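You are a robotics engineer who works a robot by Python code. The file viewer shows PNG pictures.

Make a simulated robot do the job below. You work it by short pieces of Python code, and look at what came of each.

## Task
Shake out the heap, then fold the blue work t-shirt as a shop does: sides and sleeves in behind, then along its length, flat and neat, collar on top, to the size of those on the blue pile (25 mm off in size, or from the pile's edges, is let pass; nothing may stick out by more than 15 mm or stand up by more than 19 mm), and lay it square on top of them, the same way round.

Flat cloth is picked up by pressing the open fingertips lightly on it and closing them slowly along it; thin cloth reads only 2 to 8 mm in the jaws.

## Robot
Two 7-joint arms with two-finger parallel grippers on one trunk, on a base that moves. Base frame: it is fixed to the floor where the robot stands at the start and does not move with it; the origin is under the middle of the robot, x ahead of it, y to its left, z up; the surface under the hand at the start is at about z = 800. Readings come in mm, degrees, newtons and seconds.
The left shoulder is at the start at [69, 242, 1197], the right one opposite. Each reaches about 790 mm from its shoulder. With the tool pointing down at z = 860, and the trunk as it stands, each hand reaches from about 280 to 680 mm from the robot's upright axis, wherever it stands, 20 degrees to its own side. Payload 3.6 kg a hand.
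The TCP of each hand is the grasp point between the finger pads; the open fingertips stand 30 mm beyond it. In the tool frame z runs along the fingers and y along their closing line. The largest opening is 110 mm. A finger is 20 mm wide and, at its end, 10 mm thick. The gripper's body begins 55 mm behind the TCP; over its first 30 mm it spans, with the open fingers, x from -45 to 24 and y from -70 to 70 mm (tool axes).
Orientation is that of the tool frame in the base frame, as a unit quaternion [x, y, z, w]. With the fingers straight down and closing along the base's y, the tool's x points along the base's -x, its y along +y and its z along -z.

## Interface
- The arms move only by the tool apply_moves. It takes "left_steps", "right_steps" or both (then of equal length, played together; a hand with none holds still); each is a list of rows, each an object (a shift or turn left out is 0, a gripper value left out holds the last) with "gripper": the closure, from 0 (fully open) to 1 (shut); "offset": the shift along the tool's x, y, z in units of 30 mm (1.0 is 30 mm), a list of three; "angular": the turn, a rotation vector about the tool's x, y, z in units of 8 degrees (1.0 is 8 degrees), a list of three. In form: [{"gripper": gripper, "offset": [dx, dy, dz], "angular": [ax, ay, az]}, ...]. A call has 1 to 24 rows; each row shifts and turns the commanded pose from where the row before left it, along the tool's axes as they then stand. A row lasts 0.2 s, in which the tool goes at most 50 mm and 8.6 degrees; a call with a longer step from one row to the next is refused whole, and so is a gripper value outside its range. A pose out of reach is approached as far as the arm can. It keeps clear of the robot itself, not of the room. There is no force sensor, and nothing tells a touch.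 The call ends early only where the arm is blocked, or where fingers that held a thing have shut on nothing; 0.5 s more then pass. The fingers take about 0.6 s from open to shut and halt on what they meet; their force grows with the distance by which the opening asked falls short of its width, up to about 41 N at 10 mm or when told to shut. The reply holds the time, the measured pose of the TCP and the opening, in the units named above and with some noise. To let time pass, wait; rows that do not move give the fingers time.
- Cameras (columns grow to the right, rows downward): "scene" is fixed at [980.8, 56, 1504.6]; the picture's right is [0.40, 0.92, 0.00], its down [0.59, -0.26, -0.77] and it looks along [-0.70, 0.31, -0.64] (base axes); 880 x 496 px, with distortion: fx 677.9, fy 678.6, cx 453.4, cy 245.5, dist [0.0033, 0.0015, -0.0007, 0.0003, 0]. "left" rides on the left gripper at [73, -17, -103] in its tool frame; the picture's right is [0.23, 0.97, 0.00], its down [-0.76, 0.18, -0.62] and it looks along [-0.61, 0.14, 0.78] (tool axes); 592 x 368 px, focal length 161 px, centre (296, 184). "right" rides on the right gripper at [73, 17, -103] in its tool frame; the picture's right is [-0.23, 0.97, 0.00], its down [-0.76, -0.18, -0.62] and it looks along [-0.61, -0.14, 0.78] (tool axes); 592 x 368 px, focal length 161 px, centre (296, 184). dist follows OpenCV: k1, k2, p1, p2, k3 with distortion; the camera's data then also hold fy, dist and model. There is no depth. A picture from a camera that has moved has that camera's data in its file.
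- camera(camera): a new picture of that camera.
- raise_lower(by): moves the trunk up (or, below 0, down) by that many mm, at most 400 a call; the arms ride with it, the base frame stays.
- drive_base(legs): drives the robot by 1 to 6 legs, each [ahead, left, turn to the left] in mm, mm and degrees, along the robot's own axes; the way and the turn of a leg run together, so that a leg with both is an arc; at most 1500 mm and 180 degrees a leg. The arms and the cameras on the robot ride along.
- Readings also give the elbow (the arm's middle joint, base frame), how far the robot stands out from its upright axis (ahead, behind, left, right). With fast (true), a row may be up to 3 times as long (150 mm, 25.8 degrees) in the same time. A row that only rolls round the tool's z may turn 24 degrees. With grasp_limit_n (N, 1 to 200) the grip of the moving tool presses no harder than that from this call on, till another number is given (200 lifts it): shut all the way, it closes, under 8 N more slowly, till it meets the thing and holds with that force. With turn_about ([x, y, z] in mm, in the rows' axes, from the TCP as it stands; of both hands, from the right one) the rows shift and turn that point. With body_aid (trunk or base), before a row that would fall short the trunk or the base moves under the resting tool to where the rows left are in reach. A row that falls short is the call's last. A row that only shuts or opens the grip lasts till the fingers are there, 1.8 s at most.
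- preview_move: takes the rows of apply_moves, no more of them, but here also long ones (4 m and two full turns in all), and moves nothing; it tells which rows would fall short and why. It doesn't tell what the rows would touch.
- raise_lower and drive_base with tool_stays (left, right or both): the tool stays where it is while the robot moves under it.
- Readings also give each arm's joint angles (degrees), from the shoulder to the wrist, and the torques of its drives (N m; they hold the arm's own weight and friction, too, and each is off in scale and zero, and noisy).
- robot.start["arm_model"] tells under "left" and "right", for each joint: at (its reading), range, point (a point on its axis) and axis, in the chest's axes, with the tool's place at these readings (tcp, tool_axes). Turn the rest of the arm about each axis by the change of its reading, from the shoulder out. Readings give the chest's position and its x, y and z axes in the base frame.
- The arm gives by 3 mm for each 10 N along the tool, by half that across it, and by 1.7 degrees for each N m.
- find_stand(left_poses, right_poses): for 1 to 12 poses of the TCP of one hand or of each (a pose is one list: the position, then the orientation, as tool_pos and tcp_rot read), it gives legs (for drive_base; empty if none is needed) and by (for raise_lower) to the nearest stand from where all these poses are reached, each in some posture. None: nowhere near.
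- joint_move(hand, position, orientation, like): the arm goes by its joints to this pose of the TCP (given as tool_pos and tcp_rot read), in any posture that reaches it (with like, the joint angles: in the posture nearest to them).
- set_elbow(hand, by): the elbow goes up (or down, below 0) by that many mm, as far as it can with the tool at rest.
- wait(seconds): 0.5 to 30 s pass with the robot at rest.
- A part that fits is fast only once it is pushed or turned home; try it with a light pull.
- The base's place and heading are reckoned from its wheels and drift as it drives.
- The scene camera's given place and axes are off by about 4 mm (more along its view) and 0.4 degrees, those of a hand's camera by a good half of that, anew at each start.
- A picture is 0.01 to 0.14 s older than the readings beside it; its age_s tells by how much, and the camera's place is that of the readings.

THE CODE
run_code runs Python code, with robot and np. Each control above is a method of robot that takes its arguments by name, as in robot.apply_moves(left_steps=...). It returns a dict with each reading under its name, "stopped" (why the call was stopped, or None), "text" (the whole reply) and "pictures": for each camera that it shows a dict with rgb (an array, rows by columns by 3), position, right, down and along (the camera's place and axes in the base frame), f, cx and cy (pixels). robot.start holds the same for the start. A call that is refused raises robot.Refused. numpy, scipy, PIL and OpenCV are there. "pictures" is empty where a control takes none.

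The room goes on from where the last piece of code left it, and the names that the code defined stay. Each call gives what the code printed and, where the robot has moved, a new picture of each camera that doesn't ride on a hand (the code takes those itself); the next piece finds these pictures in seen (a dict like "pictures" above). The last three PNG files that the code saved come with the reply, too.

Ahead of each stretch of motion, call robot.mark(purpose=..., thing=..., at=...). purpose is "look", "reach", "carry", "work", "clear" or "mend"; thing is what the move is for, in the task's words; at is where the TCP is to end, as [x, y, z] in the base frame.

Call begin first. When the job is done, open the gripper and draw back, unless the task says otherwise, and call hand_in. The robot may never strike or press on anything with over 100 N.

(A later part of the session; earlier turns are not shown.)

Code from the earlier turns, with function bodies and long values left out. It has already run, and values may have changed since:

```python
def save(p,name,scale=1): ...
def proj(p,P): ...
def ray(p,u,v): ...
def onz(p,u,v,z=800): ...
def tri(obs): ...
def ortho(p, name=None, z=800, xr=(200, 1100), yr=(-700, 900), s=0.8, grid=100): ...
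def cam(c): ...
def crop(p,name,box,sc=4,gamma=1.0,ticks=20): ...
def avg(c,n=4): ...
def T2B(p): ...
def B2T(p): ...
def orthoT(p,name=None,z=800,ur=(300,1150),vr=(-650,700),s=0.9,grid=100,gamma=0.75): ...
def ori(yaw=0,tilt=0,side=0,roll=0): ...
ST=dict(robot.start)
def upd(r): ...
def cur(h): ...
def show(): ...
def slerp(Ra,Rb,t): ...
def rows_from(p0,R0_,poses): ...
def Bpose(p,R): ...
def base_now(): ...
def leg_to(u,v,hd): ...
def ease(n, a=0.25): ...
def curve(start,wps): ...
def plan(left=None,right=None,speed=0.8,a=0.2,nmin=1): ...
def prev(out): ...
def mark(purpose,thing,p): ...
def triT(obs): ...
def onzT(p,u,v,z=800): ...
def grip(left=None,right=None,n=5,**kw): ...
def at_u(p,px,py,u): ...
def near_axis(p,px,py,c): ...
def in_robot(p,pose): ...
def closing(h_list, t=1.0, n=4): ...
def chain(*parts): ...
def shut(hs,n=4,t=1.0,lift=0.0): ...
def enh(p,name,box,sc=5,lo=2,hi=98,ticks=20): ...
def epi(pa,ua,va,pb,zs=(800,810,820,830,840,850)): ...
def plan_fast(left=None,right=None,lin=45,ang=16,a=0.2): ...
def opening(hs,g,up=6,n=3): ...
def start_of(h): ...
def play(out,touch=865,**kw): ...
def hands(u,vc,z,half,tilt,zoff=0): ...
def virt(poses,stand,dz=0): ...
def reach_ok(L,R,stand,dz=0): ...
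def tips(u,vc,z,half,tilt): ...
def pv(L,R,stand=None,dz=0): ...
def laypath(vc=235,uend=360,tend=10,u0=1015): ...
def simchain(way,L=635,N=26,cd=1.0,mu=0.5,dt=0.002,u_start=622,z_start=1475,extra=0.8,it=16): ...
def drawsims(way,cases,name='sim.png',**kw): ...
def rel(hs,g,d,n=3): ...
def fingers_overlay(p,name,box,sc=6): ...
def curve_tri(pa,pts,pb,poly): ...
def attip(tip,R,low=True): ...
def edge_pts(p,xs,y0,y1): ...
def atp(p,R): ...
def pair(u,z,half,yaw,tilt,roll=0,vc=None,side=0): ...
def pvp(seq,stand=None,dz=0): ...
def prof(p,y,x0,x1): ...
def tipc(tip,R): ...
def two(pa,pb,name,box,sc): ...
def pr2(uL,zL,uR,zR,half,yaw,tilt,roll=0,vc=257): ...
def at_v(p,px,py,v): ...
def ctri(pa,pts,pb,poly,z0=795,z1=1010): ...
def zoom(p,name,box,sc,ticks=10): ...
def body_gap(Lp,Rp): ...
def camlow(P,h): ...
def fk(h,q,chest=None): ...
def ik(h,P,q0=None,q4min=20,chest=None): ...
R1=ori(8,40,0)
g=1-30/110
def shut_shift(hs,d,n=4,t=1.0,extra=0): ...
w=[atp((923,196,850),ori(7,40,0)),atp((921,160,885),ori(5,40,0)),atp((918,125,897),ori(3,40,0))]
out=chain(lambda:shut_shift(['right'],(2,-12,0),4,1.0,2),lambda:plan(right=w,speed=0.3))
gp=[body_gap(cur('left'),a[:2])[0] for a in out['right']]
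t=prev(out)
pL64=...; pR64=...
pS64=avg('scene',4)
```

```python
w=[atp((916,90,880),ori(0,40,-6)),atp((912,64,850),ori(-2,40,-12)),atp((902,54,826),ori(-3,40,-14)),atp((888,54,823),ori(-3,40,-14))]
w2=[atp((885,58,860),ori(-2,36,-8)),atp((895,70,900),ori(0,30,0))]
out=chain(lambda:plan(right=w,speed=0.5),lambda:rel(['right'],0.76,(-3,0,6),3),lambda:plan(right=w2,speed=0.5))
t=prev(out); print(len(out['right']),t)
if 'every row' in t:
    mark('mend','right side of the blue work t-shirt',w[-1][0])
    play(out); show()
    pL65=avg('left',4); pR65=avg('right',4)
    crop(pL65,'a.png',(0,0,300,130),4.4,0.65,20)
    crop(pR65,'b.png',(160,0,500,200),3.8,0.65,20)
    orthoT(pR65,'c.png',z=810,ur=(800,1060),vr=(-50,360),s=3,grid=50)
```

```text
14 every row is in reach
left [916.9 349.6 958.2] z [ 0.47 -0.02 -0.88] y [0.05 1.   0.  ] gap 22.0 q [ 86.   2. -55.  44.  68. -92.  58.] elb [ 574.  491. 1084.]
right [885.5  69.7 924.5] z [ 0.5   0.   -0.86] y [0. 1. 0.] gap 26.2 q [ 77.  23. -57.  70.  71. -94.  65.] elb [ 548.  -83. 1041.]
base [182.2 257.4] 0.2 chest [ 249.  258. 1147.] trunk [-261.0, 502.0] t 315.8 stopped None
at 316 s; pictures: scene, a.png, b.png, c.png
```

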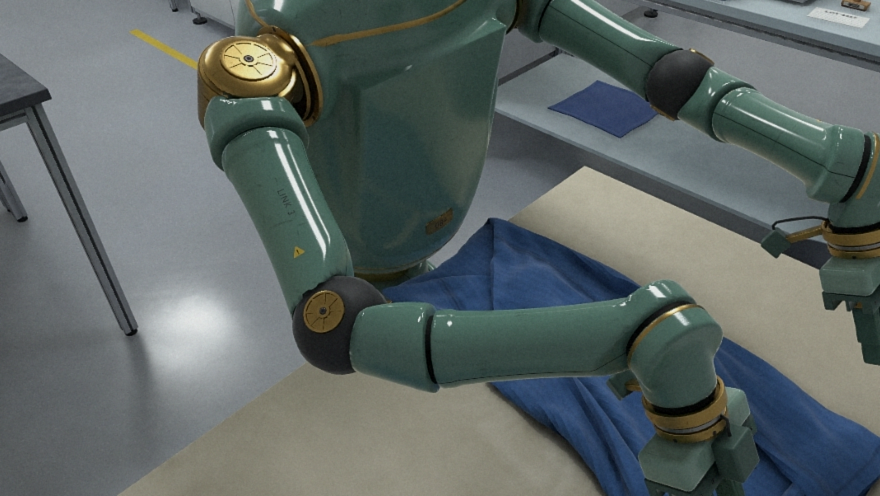

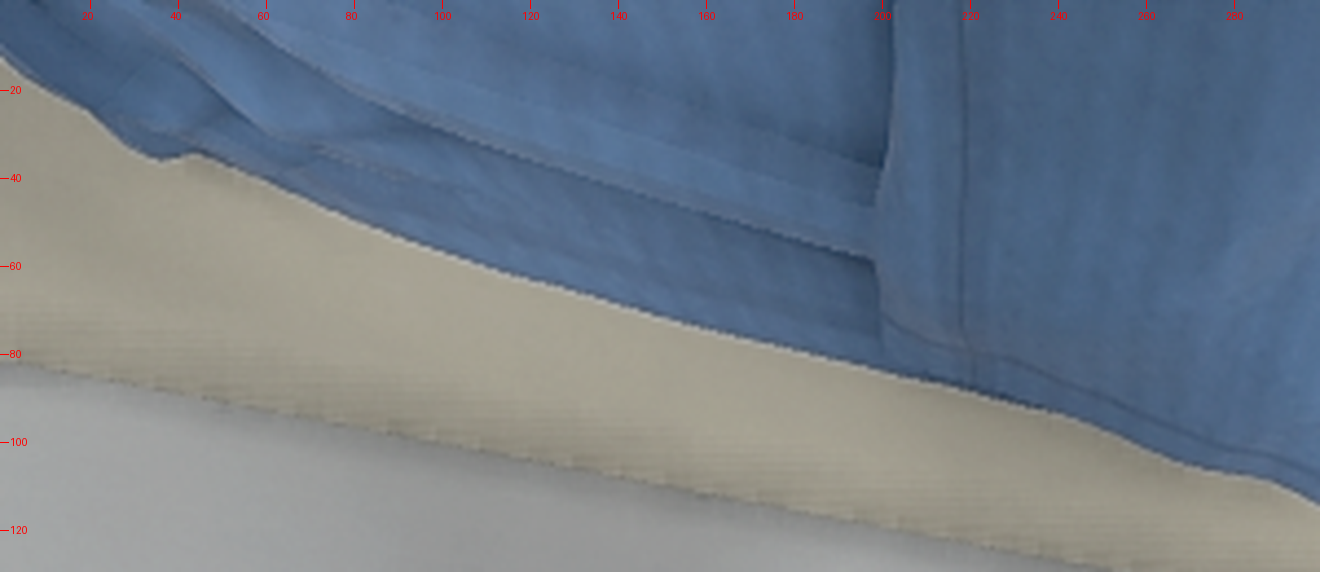

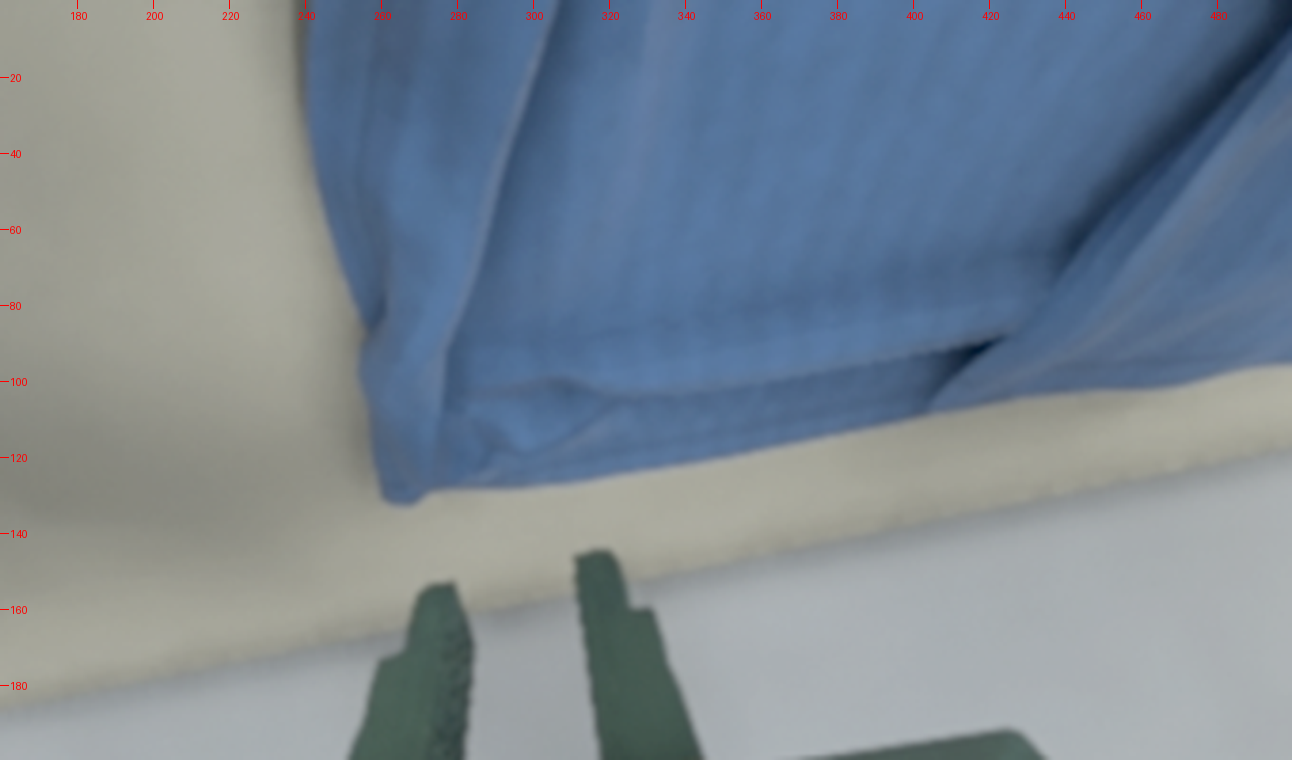

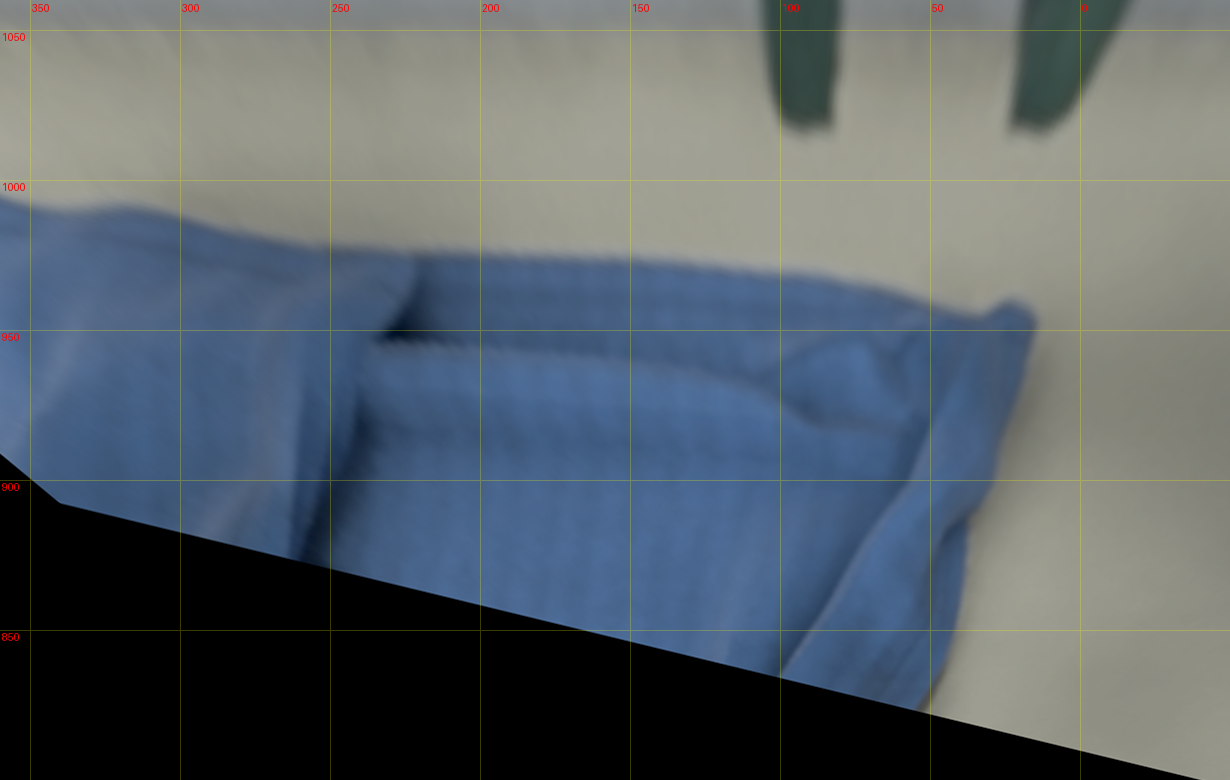

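```python
pS65=avg('scene',4); orthoT(pS65,'a.png',z=806,ur=(300,1050),vr=(-50,560),s=1.3,grid=50)
orthoT(pL65,'b.png',z=806,ur=(780,1060),vr=(-20,460),s=2.7,grid=50)
zoom(pR65,'c.png',(230,50,350,145),10,10)
```

```text
at 316 s; pictures: a.png, b.png, c.png
```

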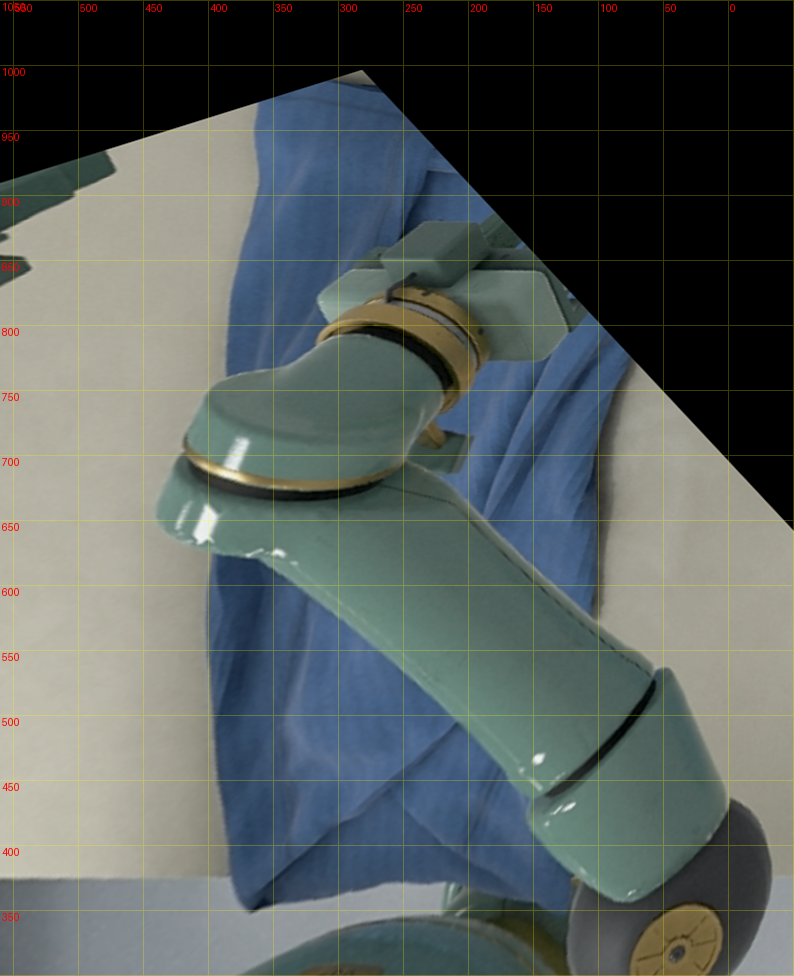

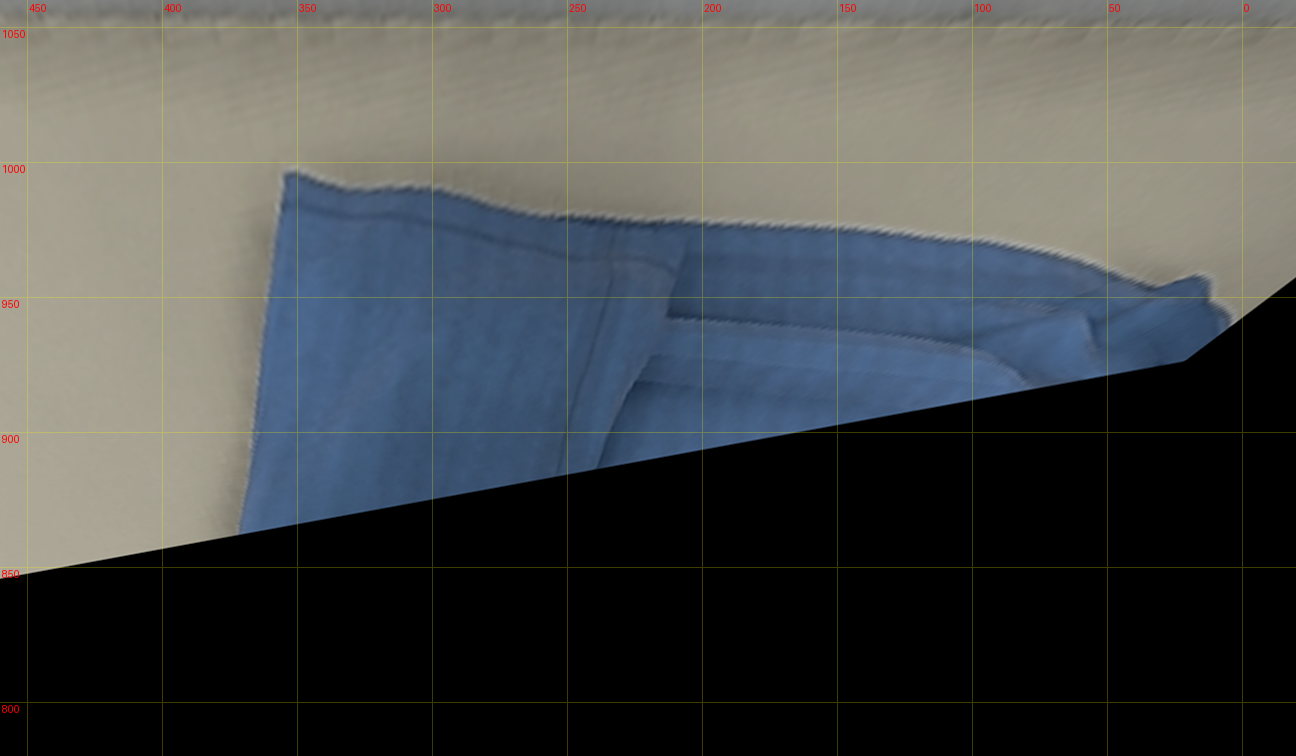

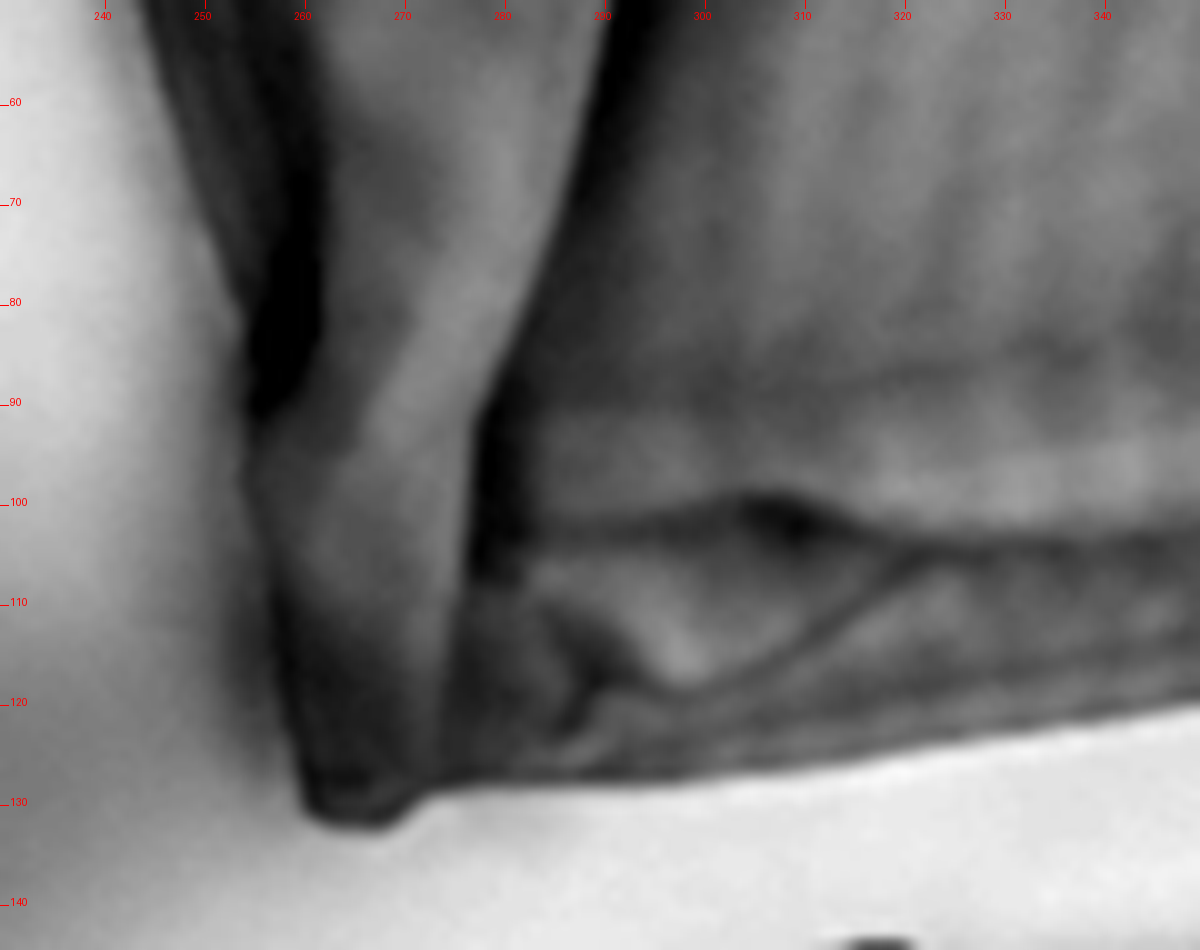

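```python
print(triT([(pL65,37,36),(pR65,267,132)]),triT([(pL65,30,33),(pR65,260,131)]),triT([(pL65,45,34),(pR65,273,128)]))
print('rim',[onzT(pR65,x,y,810).round()[:2].tolist() for x,y in[(260,131),(257,110),(254,95),(248,70),(241,30)]])
print('ridge',ctri(pR65,[(274,120),(276,105),(278,90)],pL65,[(43,31),(35,29),(25,22),(10,10),(0,2)],800,850))
print('tuck',ctri(pR65,[(330,103),(370,97),(410,91)],pL65,[(70,13),(100,29),(150,45),(197,58)],800,850))
zoom(pL65,'a.png',(0,0,110,60),12,10)
```

```text
(array([956.4,  23.6, 810. ]), array([1.3, 1.3])) (array([957. ,  12.4, 805.5]), array([0.6, 0.6])) (array([953.4,  34.2, 807.9]), array([1.4, 1.4]))
rim [[953.0, 14.0], [916.0, 26.0], [896.0, 31.0], [869.0, 37.0], [839.0, 46.0]]
ridge [([928.0, 43.0, 820.0], 0.2), ([912.0, 52.0, 815.0], 12.9), ([904.0, 58.0, 801.0], 31.0)]
tuck [([930.0, 117.0, 814.0], 1.3), ([926.0, 162.0, 824.0], 0.4), ([924.0, 202.0, 831.0], 0.1)]
at 316 s; pictures: a.png
```

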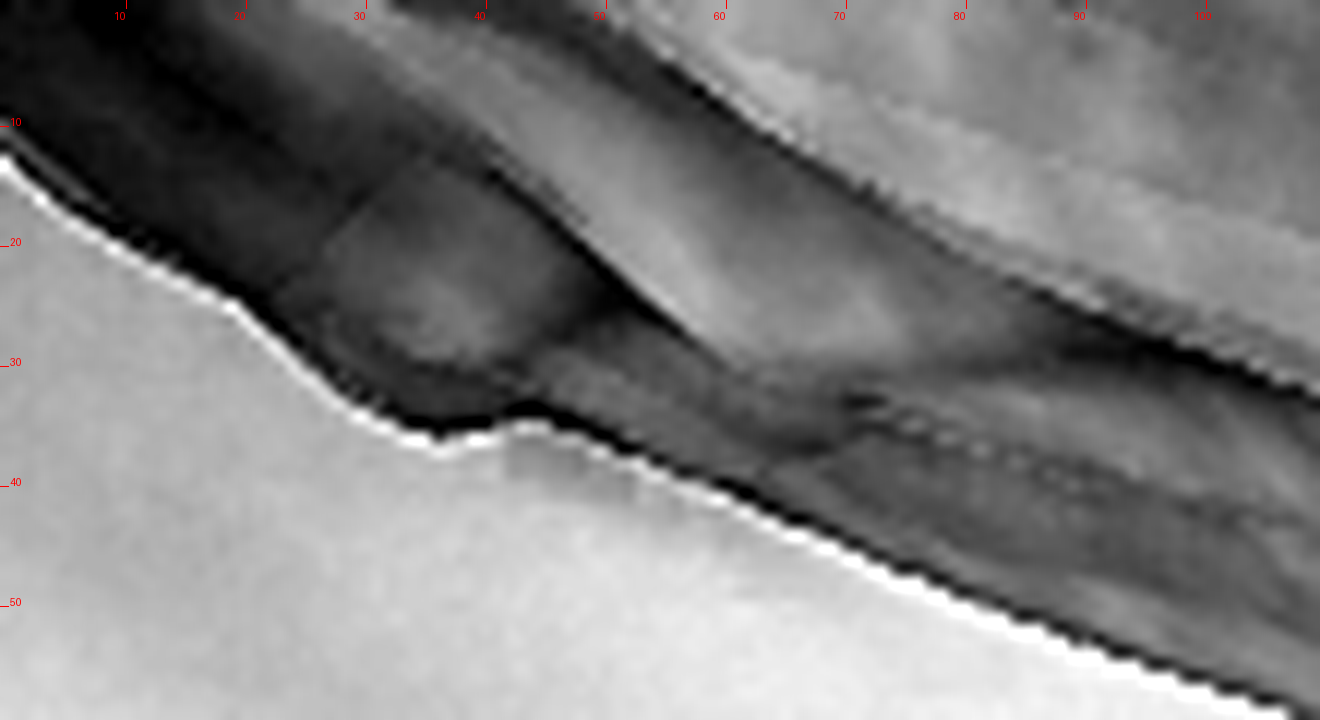

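```python
RL=ori(-5,43,-2); RR=ori(-2,41,0)
gL=1-42/110; gR=1-34/110
wl=[(*attip((945,328,865),ori(-5,38,-1)),gL),(*attip((958,321,825),RL),gL),(*attip((958,321,801.5),RL),gL)]
wr=[(*attip((930,35,862),ori(-1,37,0)),gR),(*attip((950,23,830),RR),gR),(*attip((950,23,807.5),RR),gR)]
out=plan(left=wl,right=wr,speed=0.45)
t=prev(out); print(len(out['right']),t)
if 'every row' in t:
    mark('mend','right hem corner of the blue work t-shirt',wr[-1][0])
    play(out); show()
    pL66=avg('left',4); pR66=avg('right',4)
    crop(pL66,'a.png',(60,40,460,220),3.3,0.65,20)
    crop(pR66,'b.png',(160,60,460,220),4.3,0.65,20)
```

```text
6 every row is in reach
left [937.5 323.6 831.5] z [ 0.67 -0.1  -0.73] y [ 0.11  0.99 -0.03] gap 42.0 q [ 75.  -1. -63.  35.  45. -52.  50.] elb [ 553.  470. 1021.]
right [930.5  23.4 836.6] z [ 0.65 -0.02 -0.76] y [ 0.03  1.   -0.  ] gap 34.3 q [ 71.  22. -59.  54.  51. -62.  52.] elb [ 537.  -75. 1008.]
base [182.2 257.4] 0.2 chest [ 249.  258. 1147.] trunk [-261.0, 502.0] t 317.7 stopped None
at 320 s; pictures: scene, a.png, b.png
```

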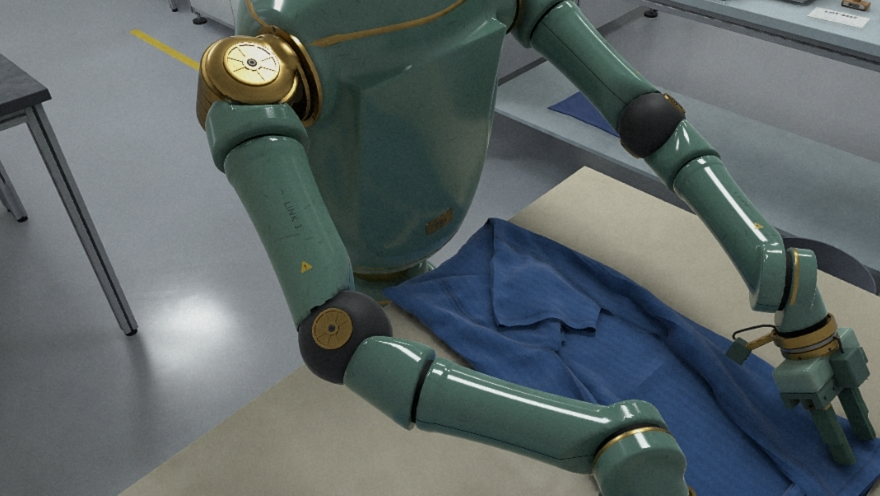

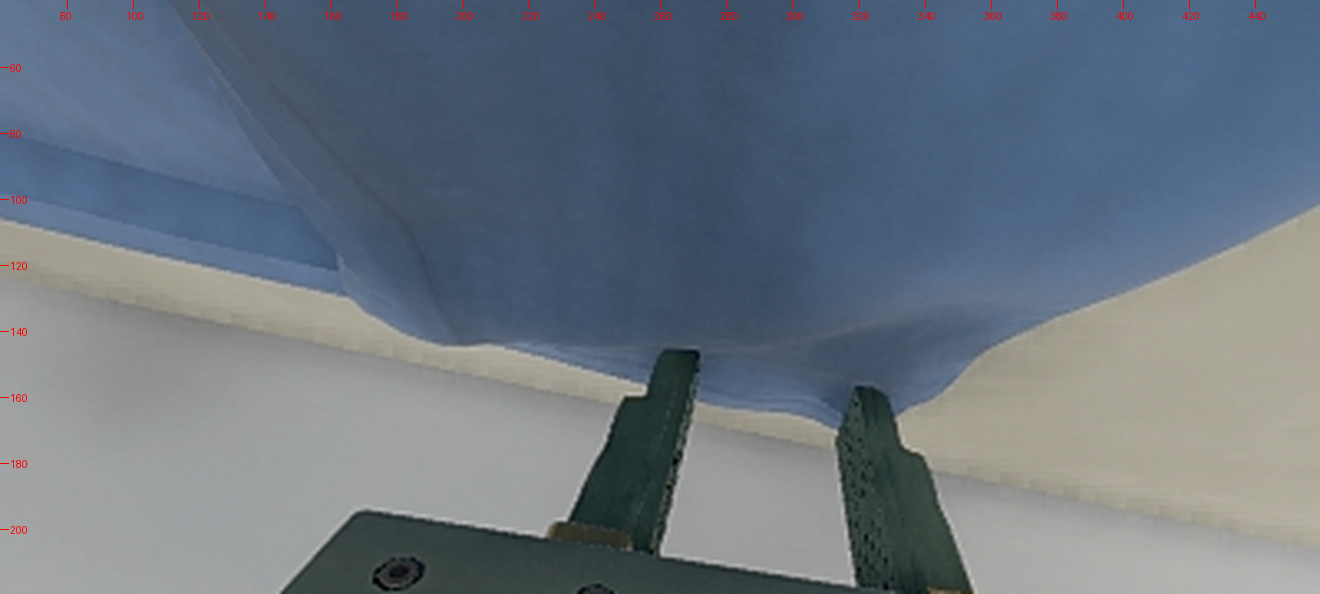

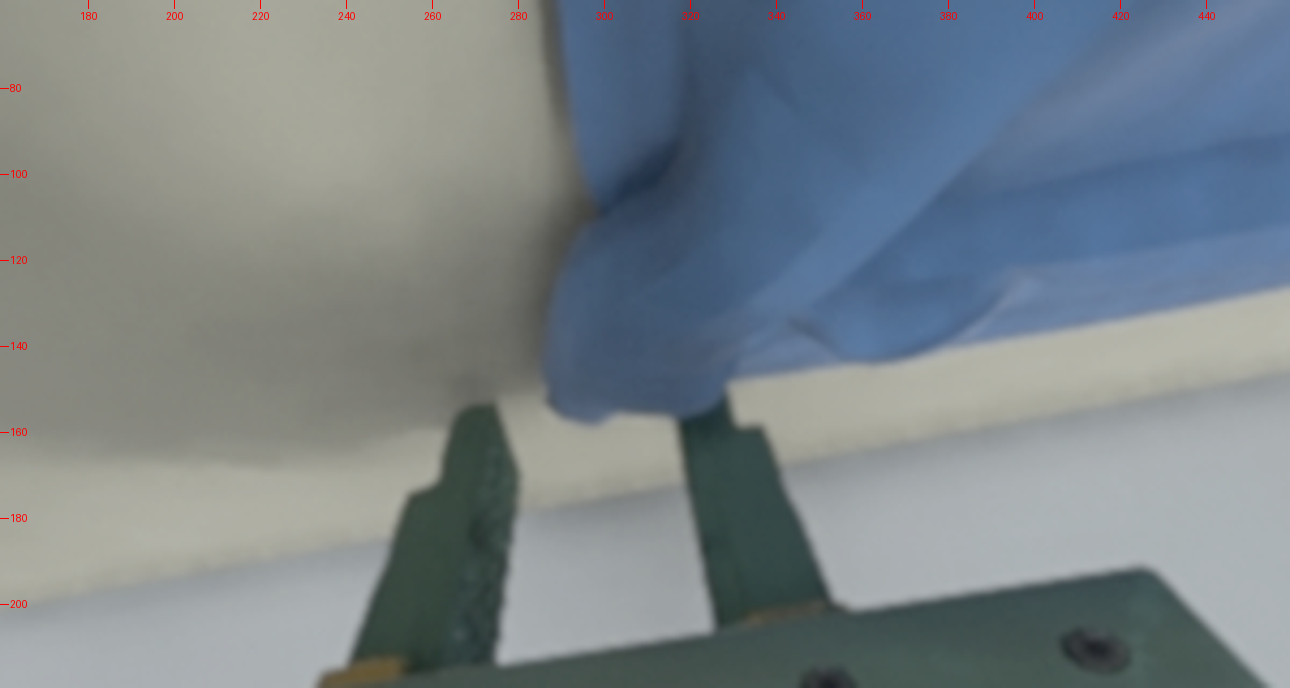

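```python
wl=[(*attip((957,335,801.5),RL),gL),(*attip((956,348,801.5),RL),gL)]
wr=[atp((951,48,845),ori(-1,42,0)),atp((957,68,882),ori(0,44,0))]
out=chain(lambda:shut_shift(['right'],(0,4,0),5,1.0,1),lambda:plan(left=wl,right=wr,speed=0.22))
t=prev(out); print(len(out['right']),t)
if 'every row' in t:
    mark('mend','right hem corner of the blue work t-shirt',wr[-1][0])
    play(out); show()
    pL67=avg('left',4); pR67=avg('right',4); pS67=avg('scene',4)
    crop(pL67,'a.png',(0,20,460,220),2.9,0.65,20)
    crop(pR67,'b.png',(200,0,592,220),3.3,0.65,20)
    orthoT(pS67,'c.png',z=806,ur=(300,1050),vr=(-50,560),s=1.3,grid=50)
```

```text
14 every row is in reach
left [935.5 351.5 831.5] z [ 0.67 -0.1  -0.73] y [ 0.11  0.99 -0.03] gap 42.0 q [ 73.   4. -62.  42.  46. -54.  50.] elb [ 551.  500. 1013.]
right [943.3  67.6 901.7] z [ 0.7  -0.   -0.72] y [ 0.  1. -0.] gap 2.1 q [ 76.  19. -59.  58.  52. -68.  57.] elb [ 551.  -60. 1031.]
base [182.2 257.4] 0.2 chest [ 249.  258. 1148.] trunk [-261.0, 502.0] t 326.5 stopped None
at 327 s; pictures: scene, a.png, b.png, c.png
```

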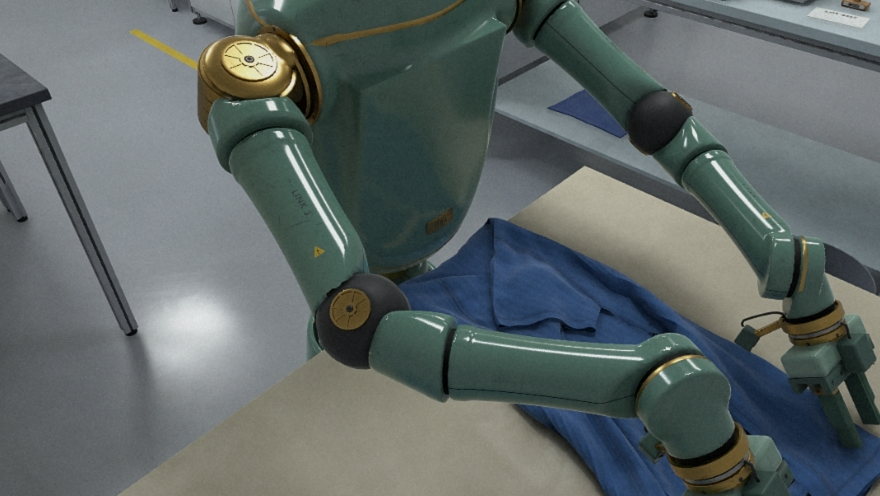

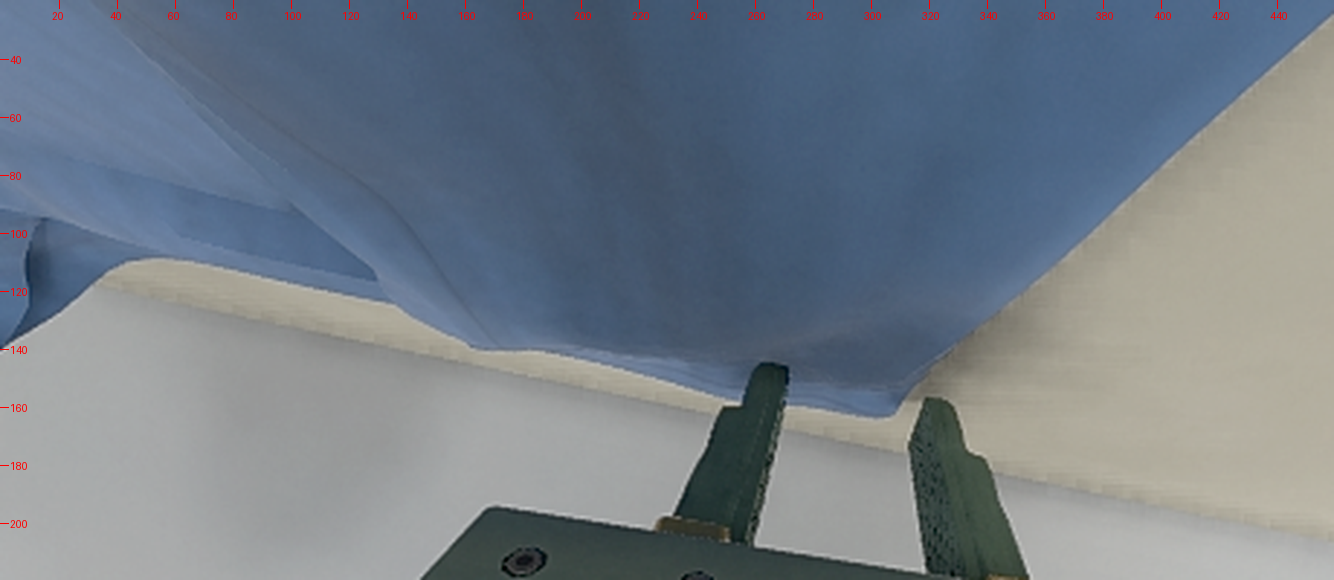

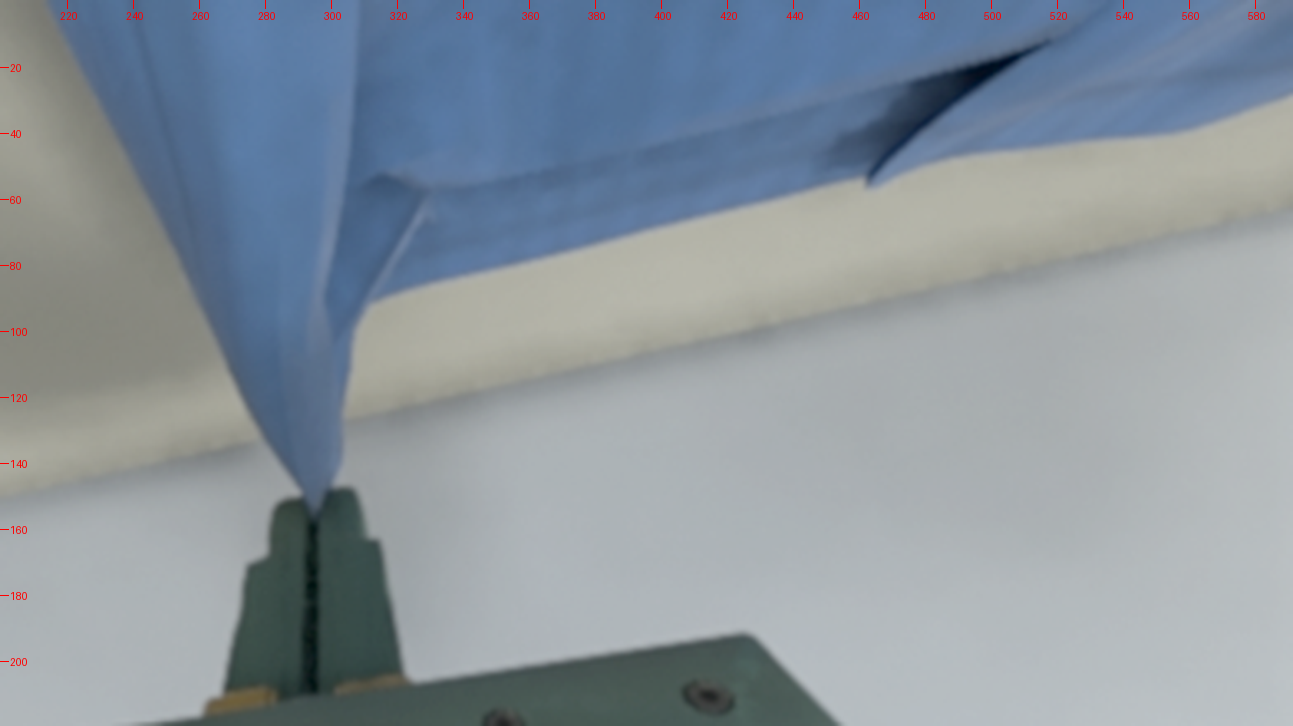

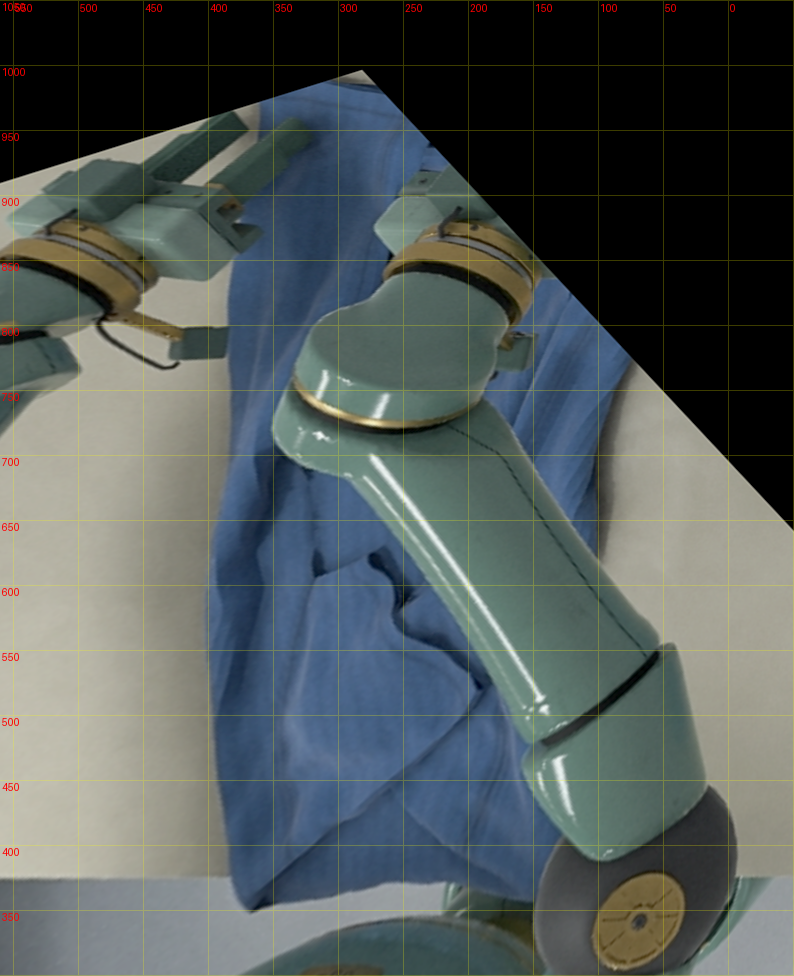

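```python
RL=ori(-5,43,-1)
wl=[(*attip((957,338,807),RL),gL),(*attip((958,322,807),RL),gL),(*attip((958,321,798.5),RL),gL)]
wl2=[(*attip((956,347,798.5),RL),gL)]
out=chain(lambda:plan(left=wl,speed=0.25),lambda:rel(['left'],gL,(0,0,0),1),lambda:plan(left=wl2,speed=0.15))
t=prev(out); print(len(out['left']),t)
if 'every row' in t:
    mark('mend','hem of the blue work t-shirt',wl2[-1][0])
    tq0=np.array(ST['left_joint torques'])
    play(out); show(); print(np.array(ST['left_joint torques'])-tq0)
    pL68=avg('left',4); pR68=avg('right',4); pS68=avg('scene',4)
    crop(pL68,'a.png',(0,20,460,220),2.9,0.65,20)
    crop(pR68,'b.png',(200,0,592,220),3.3,0.65,20)
    orthoT(pS68,'c.png',z=806,ur=(300,1050),vr=(-50,560),s=1.3,grid=50)
```

```text
8 every row is in reach
left [935.5 349.5 828.8] z [ 0.68 -0.08 -0.73] y [ 0.1   0.99 -0.02] gap 42.0 q [ 74.   4. -65.  40.  47. -54.  52.] elb [ 553.  497. 1016.]
right [943.2  67.4 901.8] z [ 0.7  -0.   -0.72] y [ 0.  1. -0.] gap 2.1 q [ 76.  19. -59.  58.  52. -68.  57.] elb [ 552.  -61. 1030.]
base [182.2 257.4] 0.2 chest [ 249.  258. 1147.] trunk [-261.0, 502.0] t 328.8 stopped None
[-0.57  0.35 -0.74 -1.41  0.02 -0.2  -0.01]
at 332 s; pictures: scene, a.png, b.png, c.png
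```

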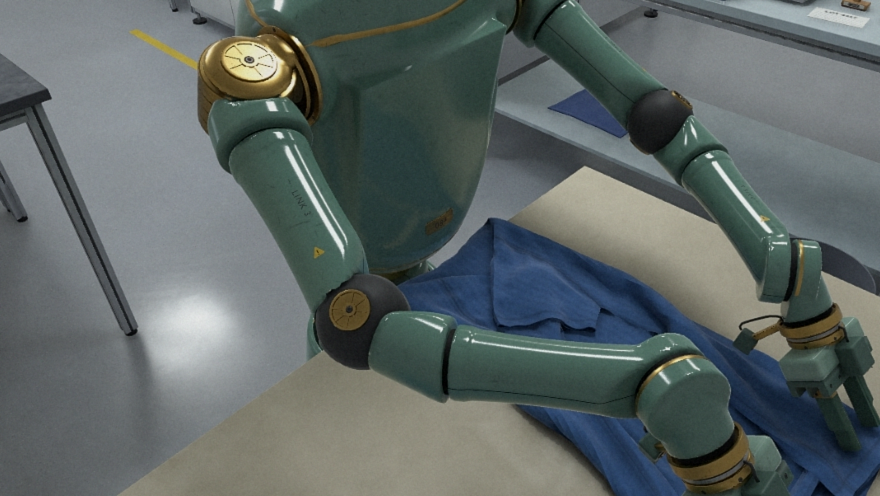

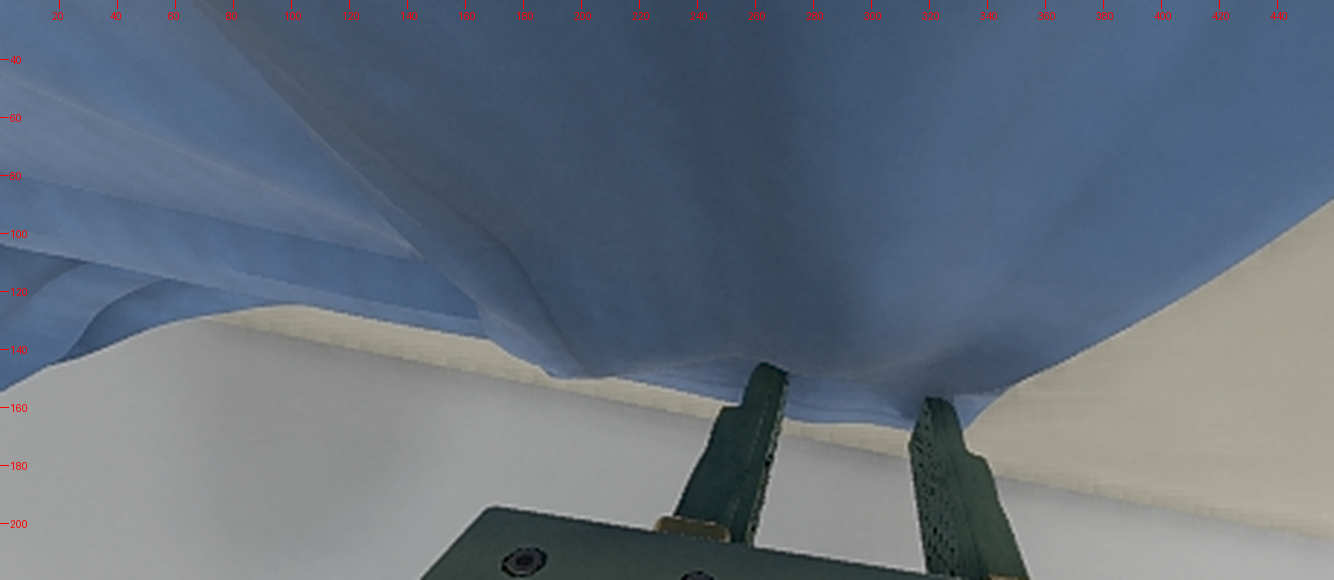

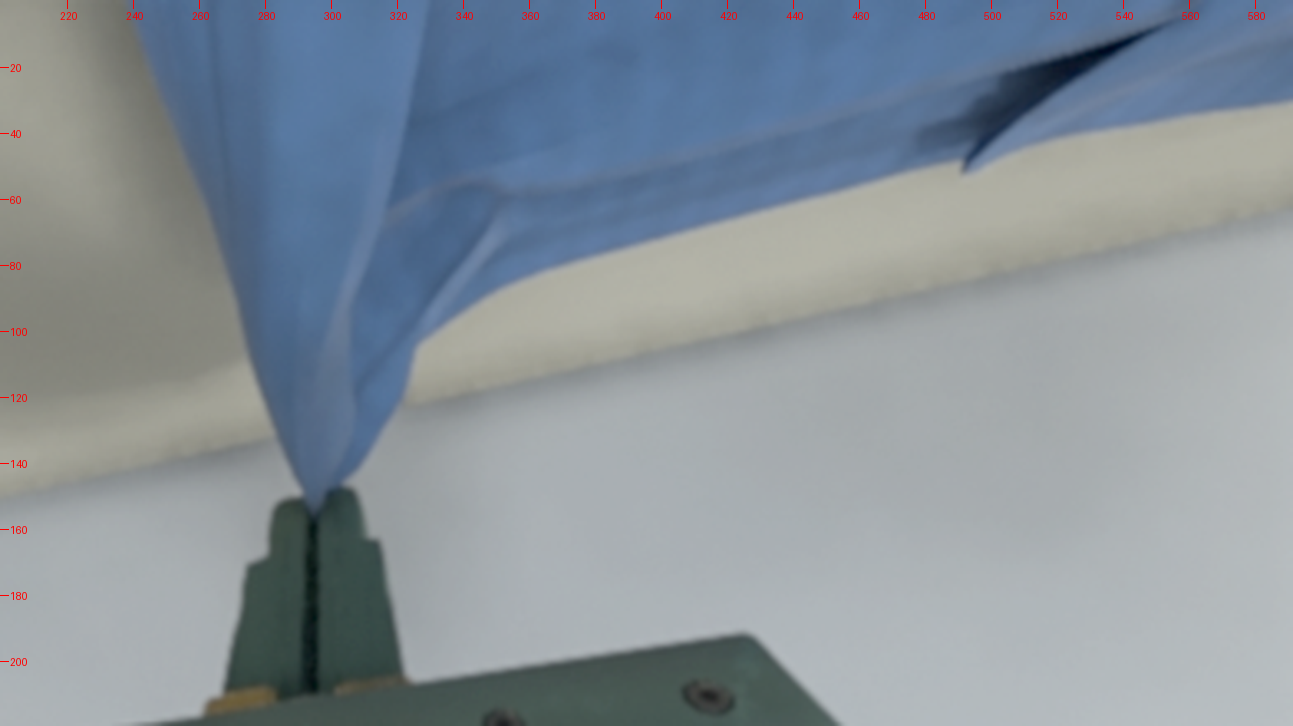

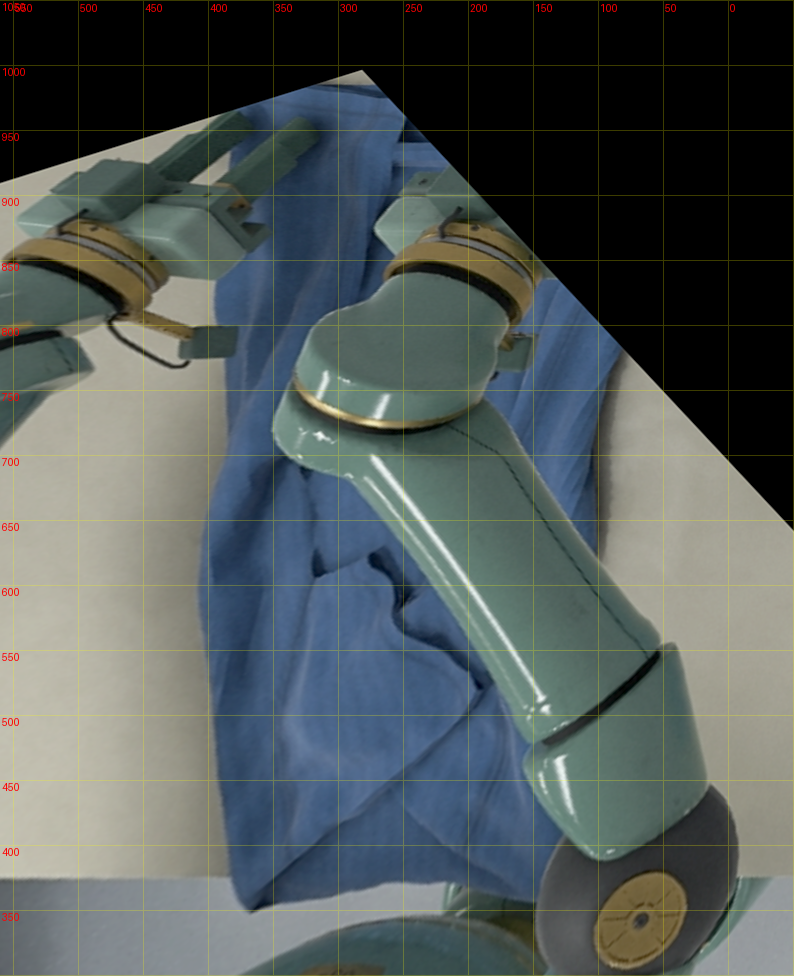

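```python
wr=[atp((955,52,884),ori(-1,45,-3)),atp((954,42,884),ori(-2,46,-5))]
out=plan(right=wr,speed=0.15)
t=prev(out); print(len(out['right']),t)
if 'every row' in t:
    mark('mend','hem of the blue work t-shirt',wr[-1][0])
    play(out); show()
    pL69=avg('left',4); pR69=avg('right',4); pS69=avg('scene',4)
    crop(pL69,'a.png',(0,20,460,220),2.9,0.65,20)
    crop(pR69,'b.png',(200,0,592,220),3.3,0.65,20)
    orthoT(pS69,'c.png',z=806,ur=(300,1050),vr=(-50,560),s=1.3,grid=50)
```

```text
6 every row is in reach
left [935.5 349.5 828.8] z [ 0.68 -0.08 -0.73] y [ 0.1   0.99 -0.02] gap 42.0 q [ 74.   4. -65.  40.  47. -54.  52.] elb [ 553.  497. 1016.]
right [938.1  45.5 904.5] z [ 0.71 -0.11 -0.69] y [ 0.09  0.99 -0.06] gap 2.1 q [ 75.  21. -60.  61.  46. -73.  64.] elb [ 547.  -69. 1027.]
base [182.2 257.4] 0.2 chest [ 249.  258. 1147.] trunk [-261.0, 502.0] t 336.0 stopped None
at 339 s; pictures: scene, a.png, b.png, c.png
```

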